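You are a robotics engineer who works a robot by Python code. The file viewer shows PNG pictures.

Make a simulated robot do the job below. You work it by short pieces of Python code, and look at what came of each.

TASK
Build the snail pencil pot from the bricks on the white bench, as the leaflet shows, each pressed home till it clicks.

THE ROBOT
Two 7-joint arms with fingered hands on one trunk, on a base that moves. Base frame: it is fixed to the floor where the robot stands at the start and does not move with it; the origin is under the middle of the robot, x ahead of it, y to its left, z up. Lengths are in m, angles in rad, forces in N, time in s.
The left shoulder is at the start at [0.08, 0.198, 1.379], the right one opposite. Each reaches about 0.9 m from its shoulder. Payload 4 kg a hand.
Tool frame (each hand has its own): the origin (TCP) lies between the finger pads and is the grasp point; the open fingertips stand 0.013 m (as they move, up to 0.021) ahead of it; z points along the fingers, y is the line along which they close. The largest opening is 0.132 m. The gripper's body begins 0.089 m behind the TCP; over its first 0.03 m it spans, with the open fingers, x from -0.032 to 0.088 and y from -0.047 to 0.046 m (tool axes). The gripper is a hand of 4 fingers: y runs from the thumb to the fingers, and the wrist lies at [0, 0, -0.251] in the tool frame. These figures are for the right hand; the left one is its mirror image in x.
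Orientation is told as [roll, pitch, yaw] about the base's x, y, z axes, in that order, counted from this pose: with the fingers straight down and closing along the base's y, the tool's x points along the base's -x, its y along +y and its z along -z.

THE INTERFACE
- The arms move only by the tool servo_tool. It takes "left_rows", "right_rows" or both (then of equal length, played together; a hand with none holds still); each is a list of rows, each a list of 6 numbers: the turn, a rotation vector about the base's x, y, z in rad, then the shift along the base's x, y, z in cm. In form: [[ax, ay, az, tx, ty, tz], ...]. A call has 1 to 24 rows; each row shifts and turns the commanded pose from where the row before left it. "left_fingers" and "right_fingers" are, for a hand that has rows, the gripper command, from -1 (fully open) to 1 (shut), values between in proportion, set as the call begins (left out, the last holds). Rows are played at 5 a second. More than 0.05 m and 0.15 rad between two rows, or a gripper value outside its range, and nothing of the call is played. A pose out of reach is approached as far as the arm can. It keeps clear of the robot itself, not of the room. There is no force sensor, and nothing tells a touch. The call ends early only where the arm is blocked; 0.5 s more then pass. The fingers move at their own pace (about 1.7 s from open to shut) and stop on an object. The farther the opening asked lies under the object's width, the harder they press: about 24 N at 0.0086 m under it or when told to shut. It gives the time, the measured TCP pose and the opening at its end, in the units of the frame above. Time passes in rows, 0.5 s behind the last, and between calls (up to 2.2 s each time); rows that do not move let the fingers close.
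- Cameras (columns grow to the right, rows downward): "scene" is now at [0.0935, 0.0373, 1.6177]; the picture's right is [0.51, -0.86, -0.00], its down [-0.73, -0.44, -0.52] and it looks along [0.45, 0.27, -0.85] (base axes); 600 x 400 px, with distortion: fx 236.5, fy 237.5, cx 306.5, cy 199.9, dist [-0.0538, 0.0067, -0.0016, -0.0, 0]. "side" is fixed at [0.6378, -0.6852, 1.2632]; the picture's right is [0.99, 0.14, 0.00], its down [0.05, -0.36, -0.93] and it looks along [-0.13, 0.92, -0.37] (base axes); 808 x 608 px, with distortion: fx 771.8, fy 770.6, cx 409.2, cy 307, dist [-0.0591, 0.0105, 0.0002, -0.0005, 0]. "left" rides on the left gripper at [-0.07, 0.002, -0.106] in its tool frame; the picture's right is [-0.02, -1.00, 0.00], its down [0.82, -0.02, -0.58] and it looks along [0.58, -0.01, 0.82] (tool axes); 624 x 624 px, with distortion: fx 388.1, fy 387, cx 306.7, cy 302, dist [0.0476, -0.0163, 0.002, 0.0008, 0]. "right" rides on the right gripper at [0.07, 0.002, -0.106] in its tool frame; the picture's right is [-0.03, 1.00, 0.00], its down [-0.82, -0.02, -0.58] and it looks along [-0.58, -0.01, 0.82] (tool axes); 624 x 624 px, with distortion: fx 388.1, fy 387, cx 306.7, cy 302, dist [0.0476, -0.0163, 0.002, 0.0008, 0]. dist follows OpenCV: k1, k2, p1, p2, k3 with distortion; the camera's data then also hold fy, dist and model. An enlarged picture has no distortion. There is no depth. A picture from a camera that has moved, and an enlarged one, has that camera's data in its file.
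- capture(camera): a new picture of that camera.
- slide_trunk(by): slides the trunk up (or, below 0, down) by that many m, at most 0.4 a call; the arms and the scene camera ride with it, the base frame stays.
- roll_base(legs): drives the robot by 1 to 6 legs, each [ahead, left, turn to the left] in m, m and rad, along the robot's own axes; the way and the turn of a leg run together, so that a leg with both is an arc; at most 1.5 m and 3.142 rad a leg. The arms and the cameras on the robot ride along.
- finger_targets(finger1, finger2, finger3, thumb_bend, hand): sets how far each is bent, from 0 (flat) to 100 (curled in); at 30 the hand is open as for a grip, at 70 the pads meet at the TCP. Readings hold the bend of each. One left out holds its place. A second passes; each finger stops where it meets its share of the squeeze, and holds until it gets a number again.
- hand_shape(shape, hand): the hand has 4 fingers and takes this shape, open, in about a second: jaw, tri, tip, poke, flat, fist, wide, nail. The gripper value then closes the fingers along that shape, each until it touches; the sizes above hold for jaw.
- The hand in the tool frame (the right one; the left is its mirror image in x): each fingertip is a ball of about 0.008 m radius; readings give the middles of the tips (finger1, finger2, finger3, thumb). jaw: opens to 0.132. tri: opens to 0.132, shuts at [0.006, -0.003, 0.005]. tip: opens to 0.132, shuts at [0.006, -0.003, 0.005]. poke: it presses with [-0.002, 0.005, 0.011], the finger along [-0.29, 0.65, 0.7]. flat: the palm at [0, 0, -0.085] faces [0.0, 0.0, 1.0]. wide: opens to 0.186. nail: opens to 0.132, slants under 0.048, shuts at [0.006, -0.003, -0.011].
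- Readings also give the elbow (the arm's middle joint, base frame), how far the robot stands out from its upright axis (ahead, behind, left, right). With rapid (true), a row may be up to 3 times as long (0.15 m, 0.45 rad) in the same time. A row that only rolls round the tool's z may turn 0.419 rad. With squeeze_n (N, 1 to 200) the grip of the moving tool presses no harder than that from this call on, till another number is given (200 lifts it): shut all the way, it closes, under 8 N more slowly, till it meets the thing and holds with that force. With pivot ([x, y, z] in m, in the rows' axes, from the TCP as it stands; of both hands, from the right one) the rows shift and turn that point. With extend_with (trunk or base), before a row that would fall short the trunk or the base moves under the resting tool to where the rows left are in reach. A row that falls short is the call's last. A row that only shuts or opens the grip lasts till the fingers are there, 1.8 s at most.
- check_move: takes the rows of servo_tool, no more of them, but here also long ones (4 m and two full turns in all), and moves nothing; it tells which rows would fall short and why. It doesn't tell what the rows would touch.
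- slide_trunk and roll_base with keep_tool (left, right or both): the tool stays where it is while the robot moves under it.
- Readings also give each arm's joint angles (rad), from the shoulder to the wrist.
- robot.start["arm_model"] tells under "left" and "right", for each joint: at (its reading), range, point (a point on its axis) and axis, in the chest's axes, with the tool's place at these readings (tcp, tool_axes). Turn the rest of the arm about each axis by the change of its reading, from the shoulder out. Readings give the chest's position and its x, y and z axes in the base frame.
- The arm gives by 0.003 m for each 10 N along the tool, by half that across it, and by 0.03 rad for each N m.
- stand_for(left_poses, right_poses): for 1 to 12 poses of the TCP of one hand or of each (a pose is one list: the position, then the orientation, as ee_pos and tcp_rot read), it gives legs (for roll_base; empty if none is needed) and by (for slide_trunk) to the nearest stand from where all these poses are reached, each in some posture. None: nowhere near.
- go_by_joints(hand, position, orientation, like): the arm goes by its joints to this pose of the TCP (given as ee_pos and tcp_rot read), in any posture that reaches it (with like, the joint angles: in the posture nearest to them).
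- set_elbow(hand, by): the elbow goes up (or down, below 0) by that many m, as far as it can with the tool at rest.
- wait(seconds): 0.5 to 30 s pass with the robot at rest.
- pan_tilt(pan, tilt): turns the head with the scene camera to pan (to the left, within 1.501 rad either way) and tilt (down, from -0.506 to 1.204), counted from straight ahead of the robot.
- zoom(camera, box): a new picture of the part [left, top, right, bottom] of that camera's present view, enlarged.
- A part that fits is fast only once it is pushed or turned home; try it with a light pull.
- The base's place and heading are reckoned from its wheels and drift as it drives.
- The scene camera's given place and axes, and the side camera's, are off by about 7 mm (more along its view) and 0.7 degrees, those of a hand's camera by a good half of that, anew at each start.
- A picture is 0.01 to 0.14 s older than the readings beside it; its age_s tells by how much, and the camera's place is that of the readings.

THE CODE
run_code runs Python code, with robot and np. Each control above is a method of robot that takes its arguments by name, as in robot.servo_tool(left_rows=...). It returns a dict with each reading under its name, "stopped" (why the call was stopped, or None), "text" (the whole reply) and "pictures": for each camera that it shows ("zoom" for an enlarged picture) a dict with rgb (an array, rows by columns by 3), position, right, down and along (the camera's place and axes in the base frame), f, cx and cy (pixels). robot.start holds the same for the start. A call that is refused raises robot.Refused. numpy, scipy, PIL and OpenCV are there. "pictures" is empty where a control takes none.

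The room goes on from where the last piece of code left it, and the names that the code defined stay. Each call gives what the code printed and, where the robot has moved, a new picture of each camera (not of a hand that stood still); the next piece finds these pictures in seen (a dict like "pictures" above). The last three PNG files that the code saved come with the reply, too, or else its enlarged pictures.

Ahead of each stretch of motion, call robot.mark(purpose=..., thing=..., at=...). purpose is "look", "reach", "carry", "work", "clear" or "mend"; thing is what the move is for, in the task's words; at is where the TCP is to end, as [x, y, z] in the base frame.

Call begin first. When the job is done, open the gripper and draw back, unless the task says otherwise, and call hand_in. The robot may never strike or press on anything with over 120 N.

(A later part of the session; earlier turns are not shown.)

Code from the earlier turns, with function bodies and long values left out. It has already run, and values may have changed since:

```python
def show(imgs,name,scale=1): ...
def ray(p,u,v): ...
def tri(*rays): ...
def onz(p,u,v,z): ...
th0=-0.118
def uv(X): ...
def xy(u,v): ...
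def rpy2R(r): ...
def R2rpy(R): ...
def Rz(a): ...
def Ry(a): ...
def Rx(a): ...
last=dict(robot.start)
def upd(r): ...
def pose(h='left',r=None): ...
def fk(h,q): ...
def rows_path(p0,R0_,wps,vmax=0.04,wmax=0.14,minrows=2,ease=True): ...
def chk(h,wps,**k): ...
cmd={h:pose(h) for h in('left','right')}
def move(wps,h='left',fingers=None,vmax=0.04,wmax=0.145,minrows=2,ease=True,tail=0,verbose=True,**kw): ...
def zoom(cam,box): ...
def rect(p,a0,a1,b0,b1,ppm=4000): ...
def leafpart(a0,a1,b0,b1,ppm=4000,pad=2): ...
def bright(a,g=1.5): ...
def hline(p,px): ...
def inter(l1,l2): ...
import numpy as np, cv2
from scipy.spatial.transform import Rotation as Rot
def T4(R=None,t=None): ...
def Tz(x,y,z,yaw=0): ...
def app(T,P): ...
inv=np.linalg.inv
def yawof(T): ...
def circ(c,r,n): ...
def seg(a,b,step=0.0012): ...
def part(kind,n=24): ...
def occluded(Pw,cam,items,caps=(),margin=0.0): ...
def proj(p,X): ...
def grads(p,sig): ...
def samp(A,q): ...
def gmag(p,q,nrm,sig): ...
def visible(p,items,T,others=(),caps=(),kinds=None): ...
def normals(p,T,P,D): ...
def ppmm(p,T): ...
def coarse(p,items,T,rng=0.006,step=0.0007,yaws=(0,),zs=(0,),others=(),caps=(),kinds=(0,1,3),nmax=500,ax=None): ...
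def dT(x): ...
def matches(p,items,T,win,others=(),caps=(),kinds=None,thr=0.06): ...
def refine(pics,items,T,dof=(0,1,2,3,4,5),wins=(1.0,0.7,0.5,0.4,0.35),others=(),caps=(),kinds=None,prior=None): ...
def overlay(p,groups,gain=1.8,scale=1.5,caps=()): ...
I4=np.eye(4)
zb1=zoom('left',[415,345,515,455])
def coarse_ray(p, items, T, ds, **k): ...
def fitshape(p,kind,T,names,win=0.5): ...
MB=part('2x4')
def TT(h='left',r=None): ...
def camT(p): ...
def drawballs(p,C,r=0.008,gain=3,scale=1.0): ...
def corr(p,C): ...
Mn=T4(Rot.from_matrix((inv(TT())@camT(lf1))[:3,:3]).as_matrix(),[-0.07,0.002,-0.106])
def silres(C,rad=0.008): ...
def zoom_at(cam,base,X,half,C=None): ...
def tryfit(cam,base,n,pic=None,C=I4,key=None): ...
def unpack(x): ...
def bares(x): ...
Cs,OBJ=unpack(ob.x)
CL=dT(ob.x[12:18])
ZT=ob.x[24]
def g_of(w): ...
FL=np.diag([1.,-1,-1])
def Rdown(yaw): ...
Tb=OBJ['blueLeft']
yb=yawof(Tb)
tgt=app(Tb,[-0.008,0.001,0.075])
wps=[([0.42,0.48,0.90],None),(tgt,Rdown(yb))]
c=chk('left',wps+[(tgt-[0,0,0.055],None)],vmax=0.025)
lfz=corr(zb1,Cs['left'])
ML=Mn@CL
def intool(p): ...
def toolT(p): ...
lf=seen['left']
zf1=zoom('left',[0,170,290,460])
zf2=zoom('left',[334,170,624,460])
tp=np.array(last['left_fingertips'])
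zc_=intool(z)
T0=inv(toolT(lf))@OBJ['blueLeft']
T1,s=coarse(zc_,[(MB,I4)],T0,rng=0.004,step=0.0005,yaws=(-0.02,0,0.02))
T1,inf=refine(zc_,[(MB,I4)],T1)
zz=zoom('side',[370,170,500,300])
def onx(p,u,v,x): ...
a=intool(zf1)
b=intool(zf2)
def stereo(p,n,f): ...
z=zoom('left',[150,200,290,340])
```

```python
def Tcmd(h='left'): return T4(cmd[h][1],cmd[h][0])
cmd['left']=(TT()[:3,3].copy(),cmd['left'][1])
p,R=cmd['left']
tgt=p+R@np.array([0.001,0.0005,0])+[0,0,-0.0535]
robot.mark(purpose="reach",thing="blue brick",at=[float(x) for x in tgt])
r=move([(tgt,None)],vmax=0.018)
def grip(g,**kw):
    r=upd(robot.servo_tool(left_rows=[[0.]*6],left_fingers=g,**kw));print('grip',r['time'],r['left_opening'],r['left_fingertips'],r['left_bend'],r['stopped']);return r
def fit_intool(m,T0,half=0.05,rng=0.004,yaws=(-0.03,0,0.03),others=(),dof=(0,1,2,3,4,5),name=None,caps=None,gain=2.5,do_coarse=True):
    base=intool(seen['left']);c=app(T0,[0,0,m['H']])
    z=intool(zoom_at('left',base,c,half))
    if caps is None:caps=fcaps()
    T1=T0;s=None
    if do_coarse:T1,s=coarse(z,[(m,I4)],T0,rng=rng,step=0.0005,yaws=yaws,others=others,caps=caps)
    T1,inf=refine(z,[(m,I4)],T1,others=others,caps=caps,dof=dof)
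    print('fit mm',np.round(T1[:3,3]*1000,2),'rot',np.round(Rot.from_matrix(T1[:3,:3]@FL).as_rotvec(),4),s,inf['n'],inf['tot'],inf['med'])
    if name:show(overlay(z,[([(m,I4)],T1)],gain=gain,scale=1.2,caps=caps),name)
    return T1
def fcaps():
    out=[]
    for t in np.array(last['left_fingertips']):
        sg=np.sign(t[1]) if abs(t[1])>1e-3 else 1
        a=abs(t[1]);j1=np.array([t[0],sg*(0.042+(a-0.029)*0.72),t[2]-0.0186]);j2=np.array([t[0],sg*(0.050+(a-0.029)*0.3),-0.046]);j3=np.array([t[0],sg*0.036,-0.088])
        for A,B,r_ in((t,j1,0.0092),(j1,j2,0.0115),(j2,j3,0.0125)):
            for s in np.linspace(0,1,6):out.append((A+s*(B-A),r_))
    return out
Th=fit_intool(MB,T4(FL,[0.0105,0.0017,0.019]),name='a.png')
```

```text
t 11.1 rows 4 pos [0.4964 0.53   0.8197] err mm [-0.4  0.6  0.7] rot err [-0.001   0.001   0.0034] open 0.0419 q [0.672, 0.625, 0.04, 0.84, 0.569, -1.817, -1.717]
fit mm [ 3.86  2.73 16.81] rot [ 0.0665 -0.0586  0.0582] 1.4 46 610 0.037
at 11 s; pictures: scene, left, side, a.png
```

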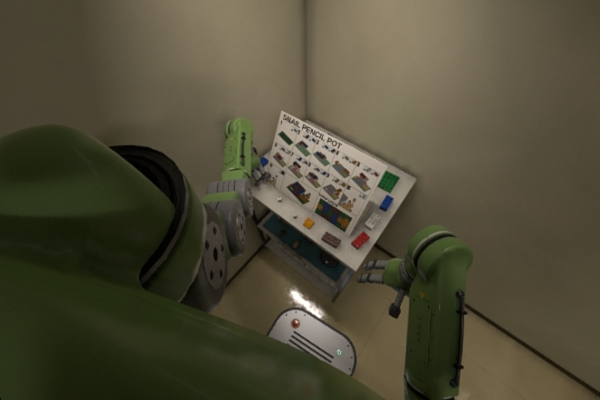

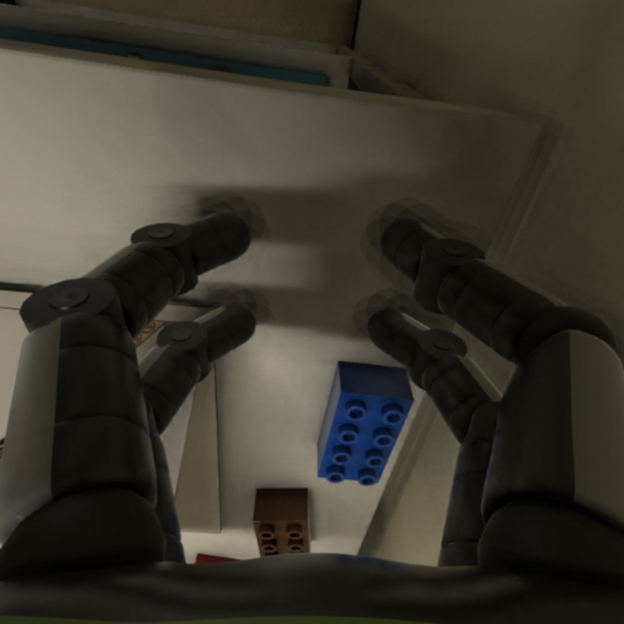

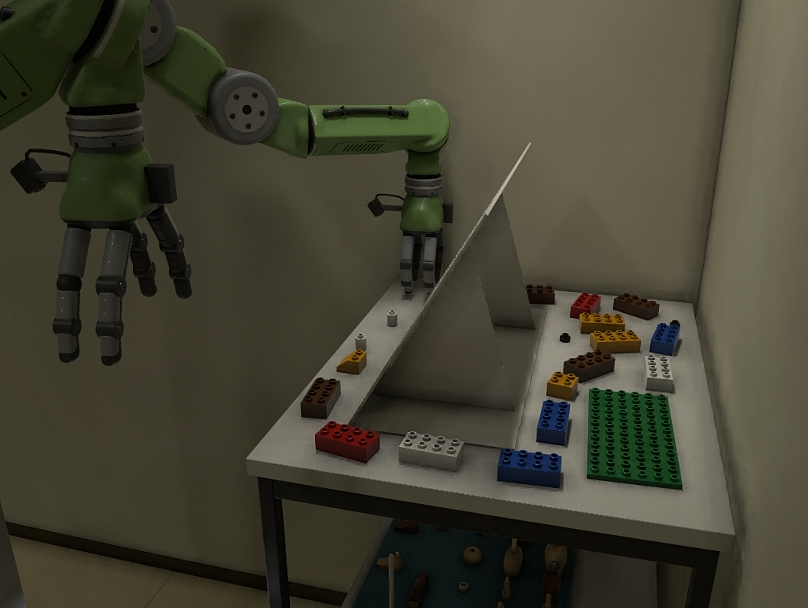

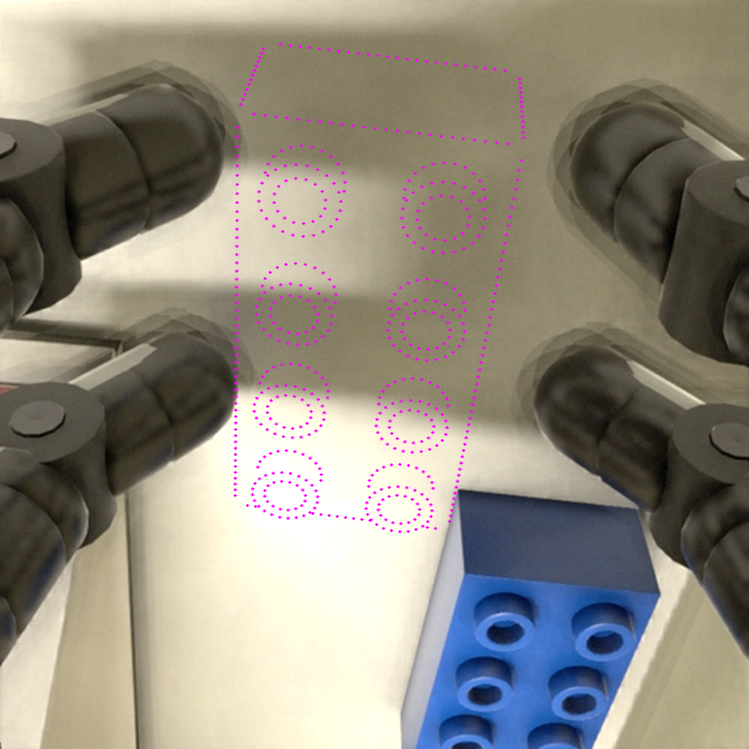

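```python
lf=seen['left'];base=intool(lf)
c=onz(base,365,440,0.0195-0.0235);print(c)
z=intool(zoom('left',[290,335,450,495]))
T0=T4(Rz(0.0)@FL,[c[0],c[1],0.0195])
T1,s=coarse(z,[(MB,I4)],T0,rng=0.01,step=0.001,yaws=np.arange(-0.3,0.31,0.03),caps=fcaps())
T1,inf=refine(z,[(MB,I4)],T1,caps=fcaps());print(T1,s,inf['n'],inf['tot'],inf['med'])
show(overlay(z,[([(MB,I4)],T1)],gain=2.5,scale=1.2),'a.png')
Tw=TT()@T1;print(Tw[:3,3],uv(Tw[:3,3]),yawof(Tw)-th0)
z2_=intool(zoom('left',[235,470,335,570]))
T0=inv(TT())@OBJ['brownFarL'];T2,s=coarse(z2_,[(MB,I4)],T0,rng=0.01,step=0.001,yaws=np.arange(-0.1,0.11,0.03));T2,inf=refine(z2_,[(MB,I4)],T2,dof=(0,1,5));print(uv((TT()@T2)[:3,3]),yawof(TT()@T2)-th0,s,inf['med'])
z3_=zoom('left',[300,60,624,560]);show(bright(z3_['rgb'],3),'b.png',1.3);z3_=intool(z3_)
z4_=zoom('scene',[235,120,305,200]);show(bright(z4_['rgb'],1.6),'c.png',1.5)
for px in[(555,122),(358,560),(222,300),(221,530)]:print(px,uv(app(TT(),onz(base,*px,0.0195))))
print(last['chest position'],last['left_elbow'],last['robot x, y, heading'])
```

```text
[ 0.074  -0.0259 -0.004 ]
[[ 0.9942  0.1073  0.0012  0.0828]
 [ 0.1073 -0.9942 -0.0019 -0.0257]
 [ 0.001   0.002  -1.      0.0203]
 [ 0.      0.      0.      1.    ]] 3.73 646 654 0.037
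[0.5802 0.5521 0.7993] [0.1504 0.5759] -0.03211711223086769
[0.2616 0.548 ] 0.1441381042602722 3.24 0.091
(555, 122) [0.0121 0.6104]
(358, 560) [0.3147 0.6059]
(222, 300) [0.0899 0.5089]
(221, 530) [0.283  0.5056]
[0.0023, 0.0019, 1.3754] [0.2584, 0.3429, 1.1285] [-0.0014, -0.0027, 0.002]
at 11 s; pictures: a.png, b.png, c.png
```

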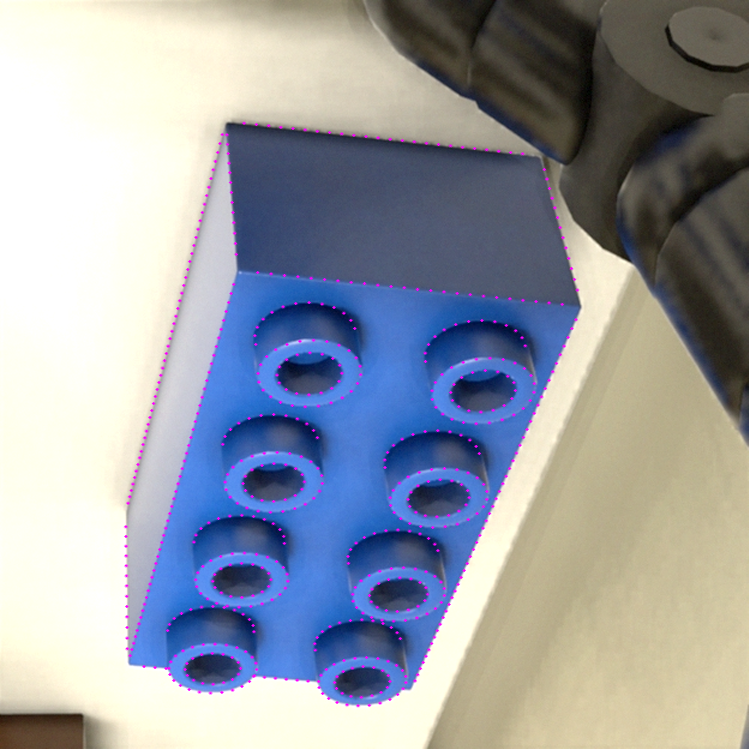

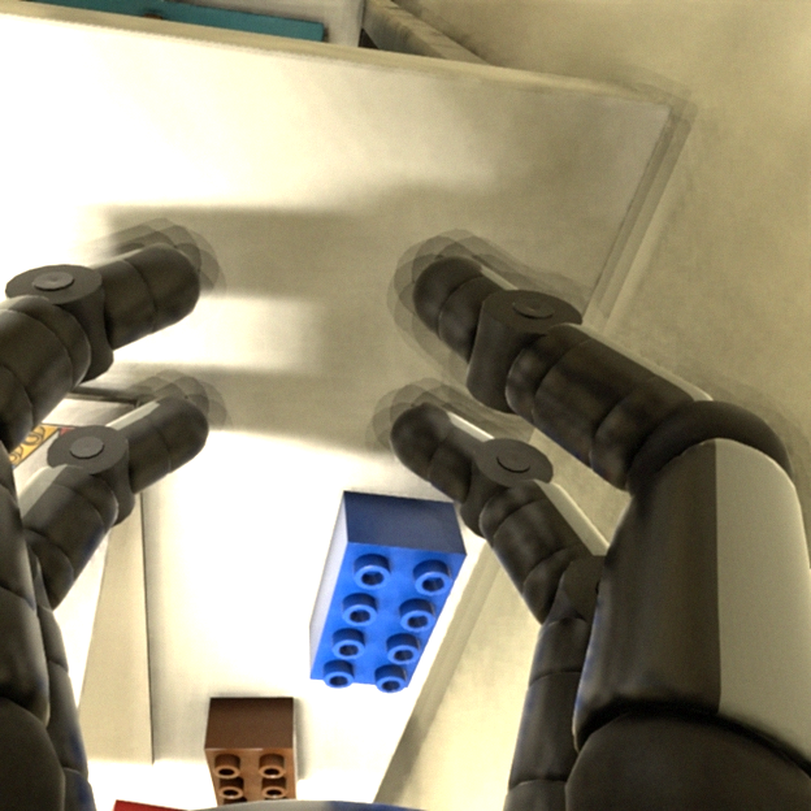

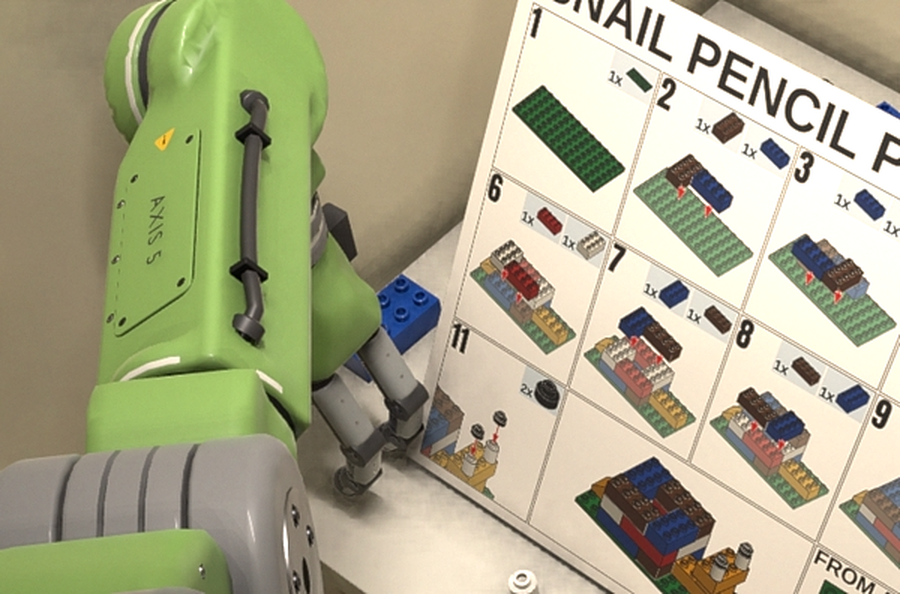

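```python
TH=th0-0.015
Tw=TT()@T1;Tbl=Tz(Tw[0,3],Tw[1,3],0.7993,yawof(Tw));OBJ['blueLeft']=Tbl
ZT=0.799
Rd=Rz(TH)@Rx(0.05)@Ry(-0.35)@FL
mid=app(Tbl,[-0.016,-0.008,0.0276])
pc=mid-Rd@np.array([-0.018,0,0.005])
p,R=cmd['left']
w1=p+[0,0,0.02]
w2=np.r_[xy(0.085,0.553),pc[2]+0.028]
w3=pc+[0,0,0.02]
wps=[(w1,None),(w2,Rd),(w3,None)]
c=chk('left',wps+[(pc,None)],vmax=0.012,wmax=0.05)
print(uv(pc),pc,uv(pc-Rd[:,2]*0.251))
if 'every row is in reach' in c:
    robot.mark(purpose="mend",thing="blue brick",at=[float(x) for x in pc])
    r=move(wps,fingers=g_of(0.001),vmax=0.011,wmax=0.045);print(last['left_fingertips'],last['left_bend'])
```

```text
18 every row is in reach
[0.1494 0.5676] [0.5782 0.5441 0.8378] [0.0631 0.5571]
t 15.0 rows 17 pos [0.5793 0.5448 0.8583] err mm [1.1 0.7 0.5] rot err [0.0025 0.0052 0.0023] open 0.0 q [0.696, 0.621, 0.059, 0.894, 0.684, -1.555, -1.979]
[[-0.0183, 0.0057, 0.004], [0.0182, 0.0047, 0.0043], [0.0185, -0.0047, 0.0042], [-0.0185, -0.0033, 0.0032]] [71.0, 72.0, 72.0, 70.0]
at 15 s; pictures: scene, left, side
```

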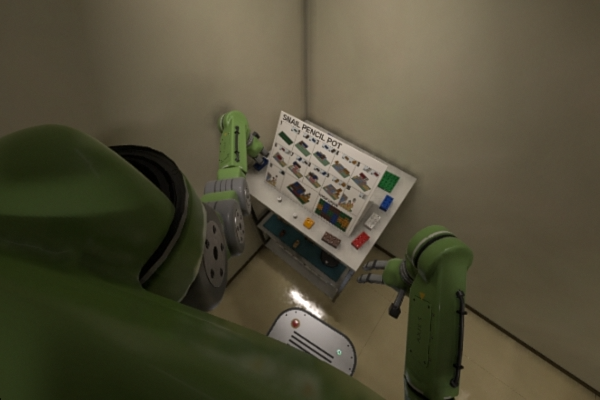

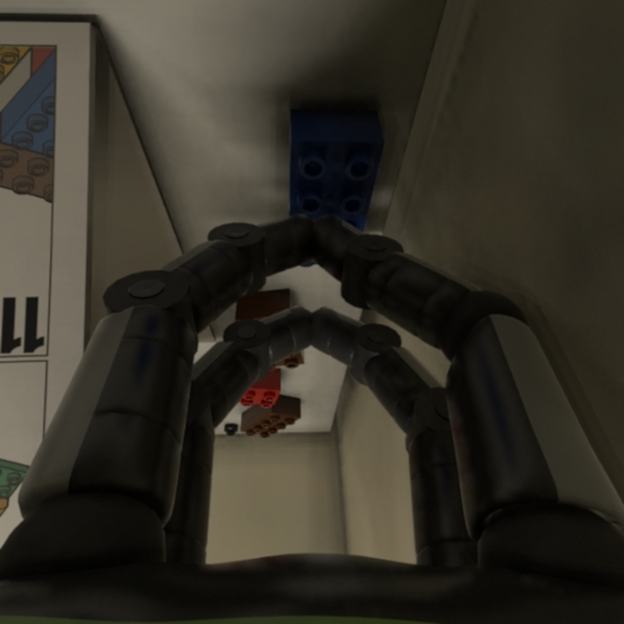

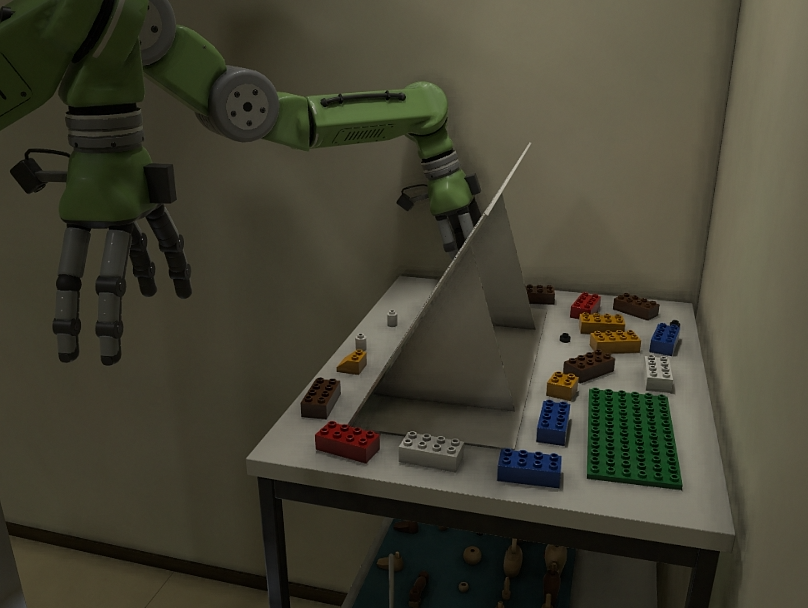

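```python
cmd['left']=((cmd['left'][0]*2+TT()[:3,3]+toolT(seen['left'])[:3,3])/4,cmd['left'][1])
Th=fit_intool(MB,inv(TT())@Tbl,name='a.png',gain=4)
tp=np.array(last['left_fingertips']);print('tips in brick frame',app(inv(Th),tp))
m_=app(inv(Th),tp[[0,3]].mean(0))
dl=np.array([-0.016,-0.008,0.019+0.011-0.001])-m_
dw=Tbl[:3,:3]@dl;print(dw)
```

```text
fit mm [-20.28  -4.94  56.2 ] rot [-0.046  -0.3468  0.0121] 2.47 337 376 0.068
tips in brick frame [[-0.0157 -0.0131  0.0492]
 [ 0.0188 -0.0119  0.0614]
 [ 0.0188 -0.0025  0.062 ]
 [-0.0163 -0.0041  0.0503]]
[ 0.0001  0.0006 -0.0208]
at 15 s; pictures: a.png
```

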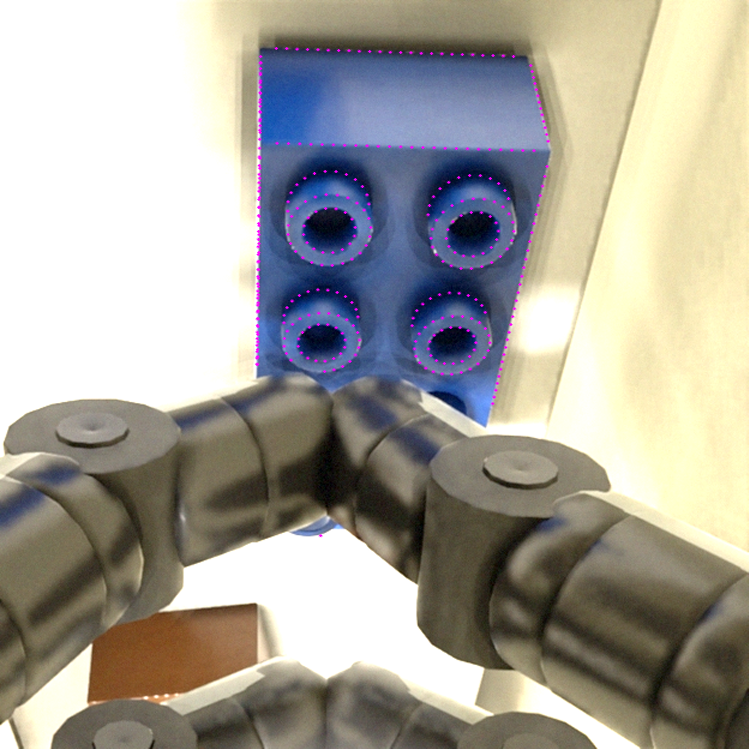

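```python
p,R=cmd['left']
d3=lambda du,dv,dz=0: np.r_[du*np.array([np.cos(TH),np.sin(TH)])+dv*np.array([-np.sin(TH),np.cos(TH)]),dz]
p1=p+dw+d3(0,0.0015,-0.0007)
robot.mark(purpose="mend",thing="blue brick",at=[float(x) for x in p1+d3(-0.03,-0.002)])
r=move([(p1,None),(p1+d3(-0.03,-0.002),None)],vmax=0.003)
seen_l=robot.capture(camera='left')['pictures']['left'];seen['left']=seen_l
Th2=fit_intool(MB,T4(Th[:3,:3],Th[:3,3]-cmd['left'][1].T@(p1-p)),name='a.png',gain=4,rng=0.006)
tp=np.array(last['left_fingertips']);print('tips in brick frame',app(inv(Th2),tp),uv((TT()@Th2)[:3,3]),(TT()@Th2)[2,3])
```

```text
t 19.1 rows 19 pos [0.5509 0.5502 0.841 ] err mm [2.  1.8 4.5] rot err [0.0027 0.0001 0.0026] open 0.0 q [0.74, 0.548, 0.07, 0.946, 0.695, -1.548, -2.028]
fit mm [-13.17  -2.78  38.56] rot [-0.0536 -0.3358  0.0247] 2.04 255 373 0.078
tips in brick frame [[-0.0151 -0.0095  0.0306]
 [ 0.0186 -0.0089  0.0423]
 [ 0.0185  0.0004  0.0429]
 [-0.0158 -0.001   0.0303]] [0.1225 0.5754] 0.8004622007304729
at 19 s; pictures: scene, left, side, a.png
```

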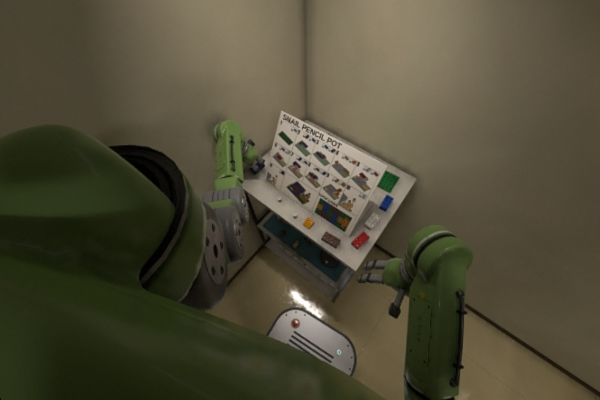

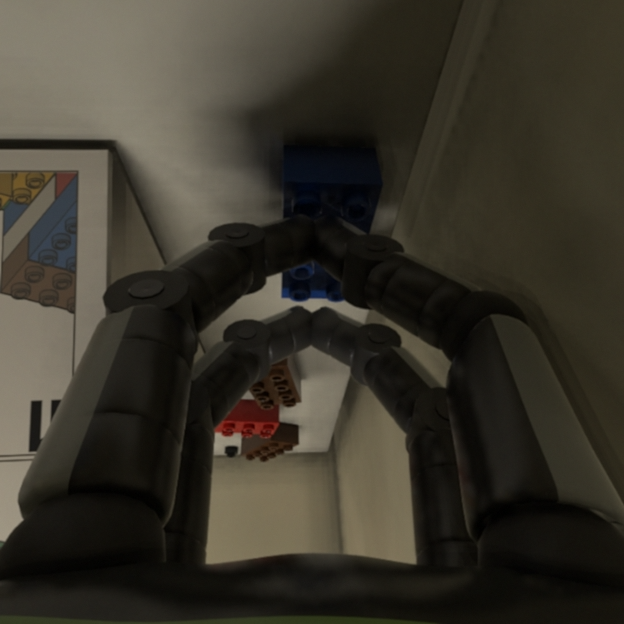

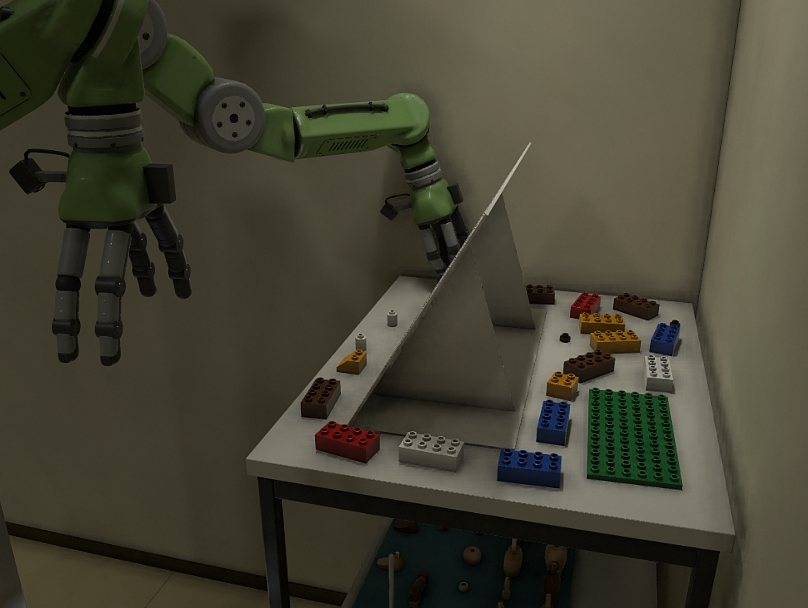

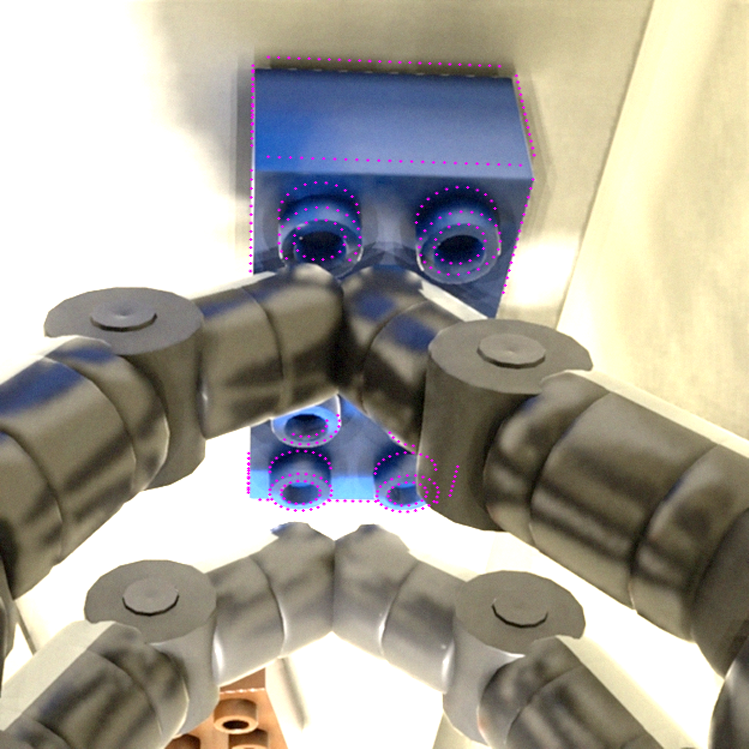

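```python
p,R=cmd['left']
p1=p+d3(-0.025,-0.003,0.001);p2=p+d3(-0.068,-0.036,0.001)
robot.mark(purpose="mend",thing="blue brick",at=[float(x) for x in p2])
r=move([(p1,None),(p2,None)],vmax=0.006)
seen['left']=robot.capture(camera='left')['pictures']['left']
Th3=fit_intool(MB,Th2,name='a.png',gain=4,rng=0.008,yaws=np.arange(-0.2,0.21,0.04))
Tw=TT()@Th3;print(uv(Tw[:3,3]),Tw[2,3],yawof(Tw)-TH)
```

```text
t 22.4 rows 15 pos [0.4778 0.5226 0.8417] err mm [1.  0.9 4.2] rot err [0.0065 0.0006 0.002 ] open 0.0 q [0.806, 0.23, 0.201, 1.269, 0.785, -1.742, -1.979]
fit mm [-12.57  -3.13  39.45] rot [-0.0505 -0.3277  0.033 ] 2.44 275 390 0.076
[0.054  0.5399] 0.8005654118807457 -0.03989525844402578
at 22 s; pictures: scene, left, side, a.png
```

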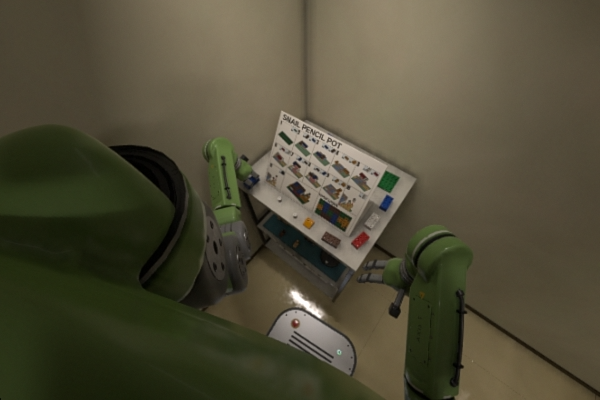

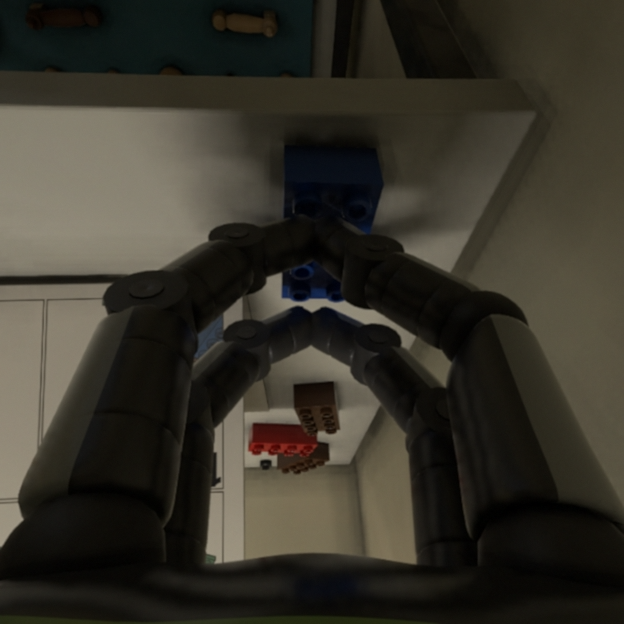

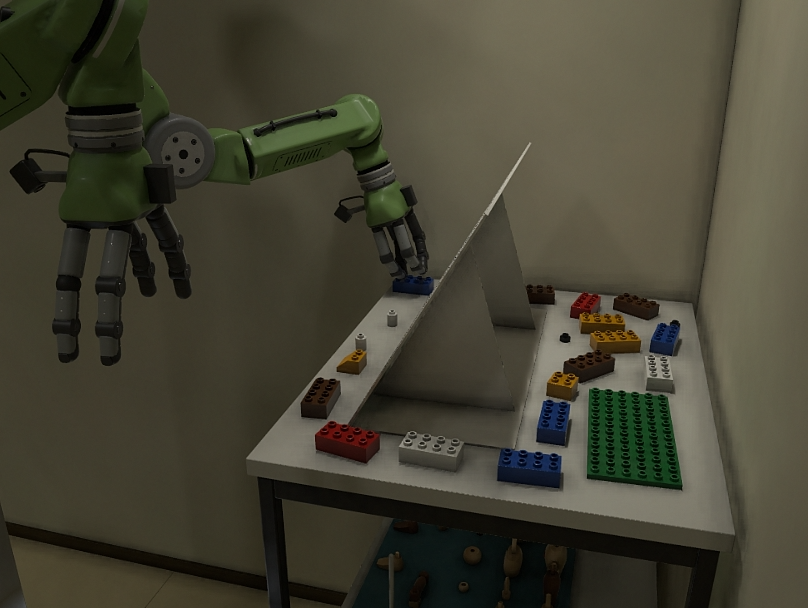

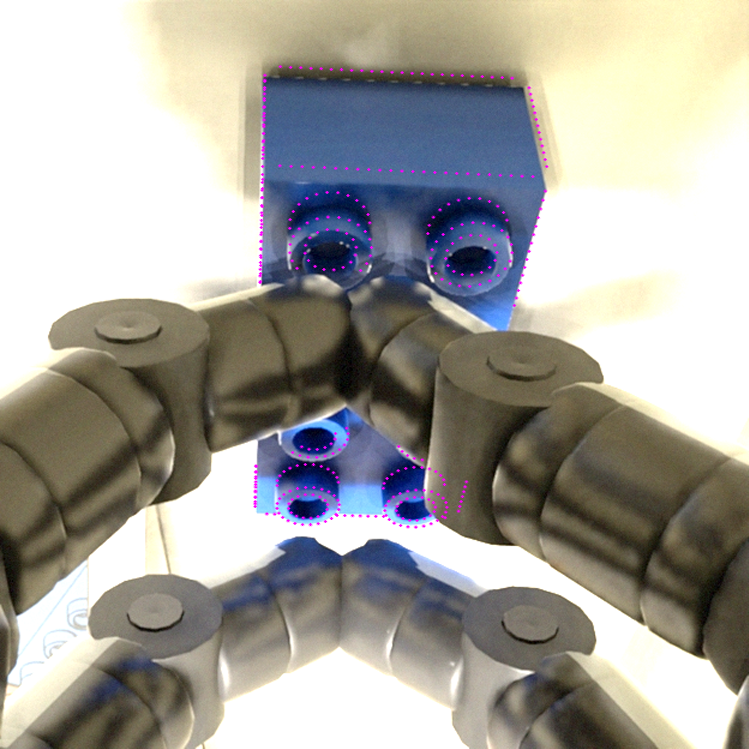

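```python
Tbl=Tz(Tw[0,3],Tw[1,3],ZT,yawof(Tw));OBJ['blueLeft']=Tbl
p,R=cmd['left']
robot.mark(purpose="reach",thing="blue brick",at=[float(x) for x in app(Tbl,[0,0,0.019])])
r=move([(p+[0,0,0.016],None)],vmax=0.008,verbose=False)
r=move([(app(Tbl,[0,0,0.052]),Rdown(yawof(Tbl)))],fingers=g_of(0.050),vmax=0.01,wmax=0.06)
print(last['left_fingertips'])
def score(z,items,T,others=(),caps=()):
    P,D,K=visible(z,items,T,others,caps,(0,1,3));q,n=normals(z,T,P,D)
    return float(np.sqrt(gmag(z,q,n,max(0.8,0.15*ppmm(z,T)))).mean())
def snap(): 
    p=robot.capture(camera='left')['pictures']['left'];seen['left']=p;return p
def fit_intool(m,T0,half=0.05,rng=0.004,yaws=(-0.03,0,0.03),others=(),dof=(0,1,2,3,4,5),name=None,caps=None,gain=2.5,ds=(-0.004,0,0.004),quiet=False):
    base=intool(seen['left']);c=app(T0,[0,0,m['H']])
    z=intool(zoom_at('left',base,c,half))
    if caps is None:caps=fcaps()
    d=T0[:3,3]-z['position'];d/=np.linalg.norm(d);best=None
    for s in ds:
        T1=T0.copy();T1[:3,3]+=d*s
        T1,sc=coarse(z,[(m,I4)],T1,rng=rng,step=0.0005,yaws=yaws,others=others,caps=caps,nmax=300)
        T1,inf=refine(z,[(m,I4)],T1,others=others,caps=caps,dof=[i for i in dof if i not in(3,4)],wins=(1.0,0.7,0.5))
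        T1,inf=refine(z,[(m,I4)],T1,others=others,caps=caps,dof=dof,wins=(0.8,0.6,0.45,0.35))
        v=score(z,[(m,I4)],T1,others,caps)
        if best is None or v>best[0]:best=(v,T1,inf,sc)
    v,T1,inf,sc=best
    if not quiet:print('fit mm',np.round(T1[:3,3]*1000,2),'rot',np.round(Rot.from_matrix(T1[:3,:3]@FL).as_rotvec(),4),round(v,3),sc,inf['n'],inf['tot'],inf['med'])
    if name:show(overlay(z,[([(m,I4)],T1)],gain=gain,scale=1.2,caps=caps),name)
    return T1
snap();Th=fit_intool(MB,inv(TT())@Tbl,name='a.png')
```

```text
t 25.2 rows 7 pos [0.481  0.5275 0.8516] err mm [ 0.8 -0.3  0.6] rot err [0.0003 0.002  0.0043] open 0.0501 q [0.689, 0.482, 0.188, 0.977, 0.672, -2.021, -1.756]
[[-0.0179, 0.0333, 0.005], [0.0174, 0.0335, 0.0049], [0.0174, -0.0322, 0.0053], [-0.0183, -0.0327, 0.0051]]
fit mm [-1.12  1.33 51.82] rot [-0.0077 -0.0079  0.004 ] 0.778 2.65 575 621 0.065
at 25 s; pictures: scene, left, side, a.png
```

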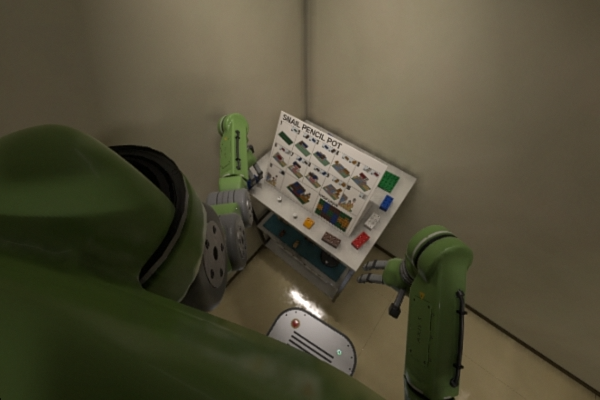

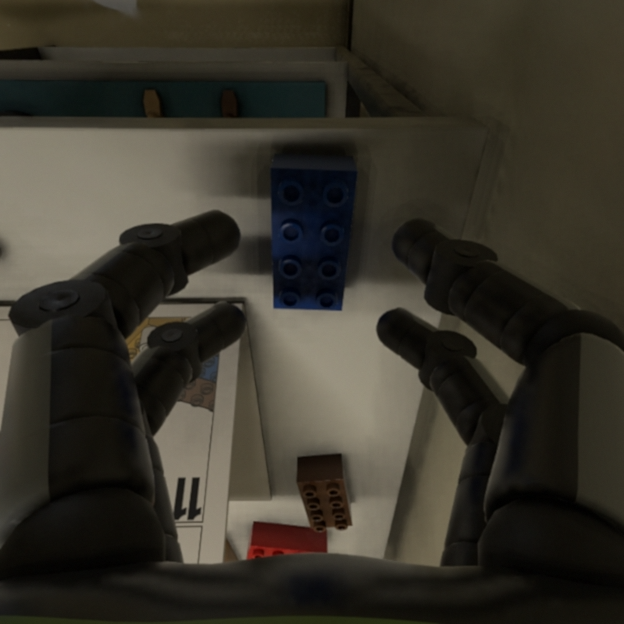

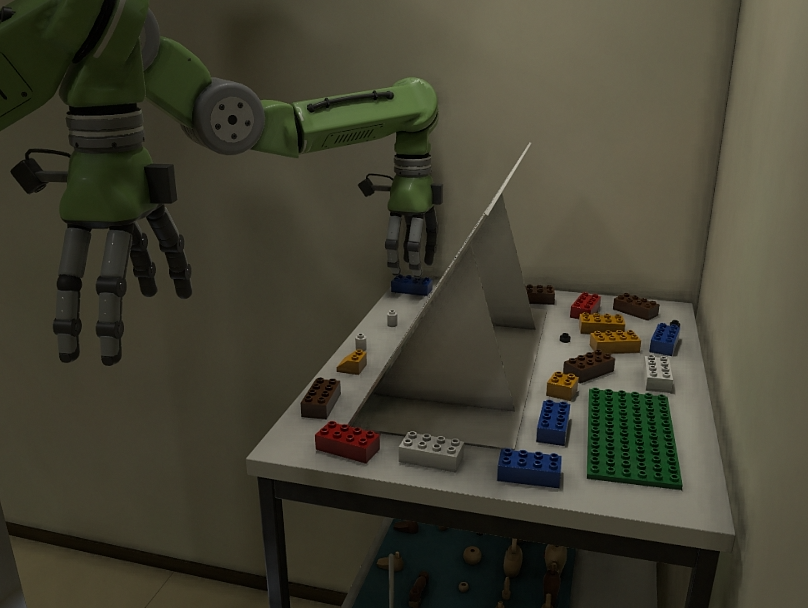

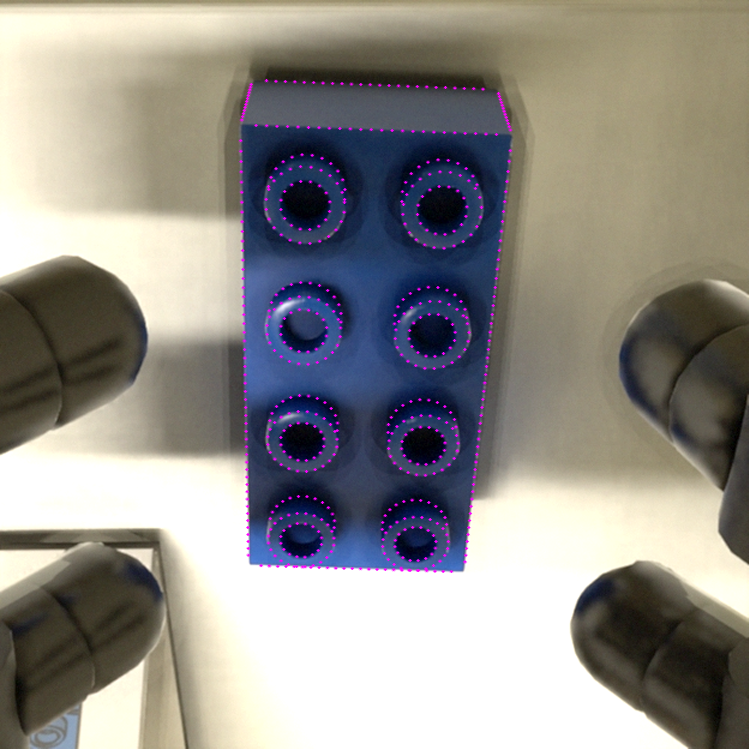

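```python
p,R=cmd['left']
tgt=p+R@np.array([Th[0,3],Th[1,3],0])+[0,0,-(Th[2,3]-0.0185)]
r=move([(tgt,None)],vmax=0.006)
snap();Th=fit_intool(MB,T4(FL,[0,0,0.0185]))
if np.linalg.norm(Th[:2,3])<0.003:
    grip(1.0)
    snap();Th=fit_intool(MB,Th,name='a.png')
```

```text
t 27.1 rows 7 pos [0.4794 0.5256 0.8182] err mm [ 0.6 -1.1  0.5] rot err [0.0003 0.002  0.0043] open 0.0501 q [0.689, 0.518, 0.117, 0.909, 0.595, -1.871, -1.833]
fit mm [ 0.44 -0.65 18.67] rot [-0.0065 -0.0011  0.0044] 0.78 2.71 547 609 0.071
grip 28.7 0.0277 [[-0.0172, 0.0208, 0.0051], [0.0179, 0.0211, 0.0049], [0.018, -0.0204, 0.0055], [-0.0181, -0.0196, 0.0038]] [62.0, 63.0, 63.0, 62.0] None
fit mm [ 0.28  0.24 17.02] rot [-0.0038  0.     -0.0021] 0.751 2.56 536 587 0.067
at 29 s; pictures: scene, left, side, a.png
```

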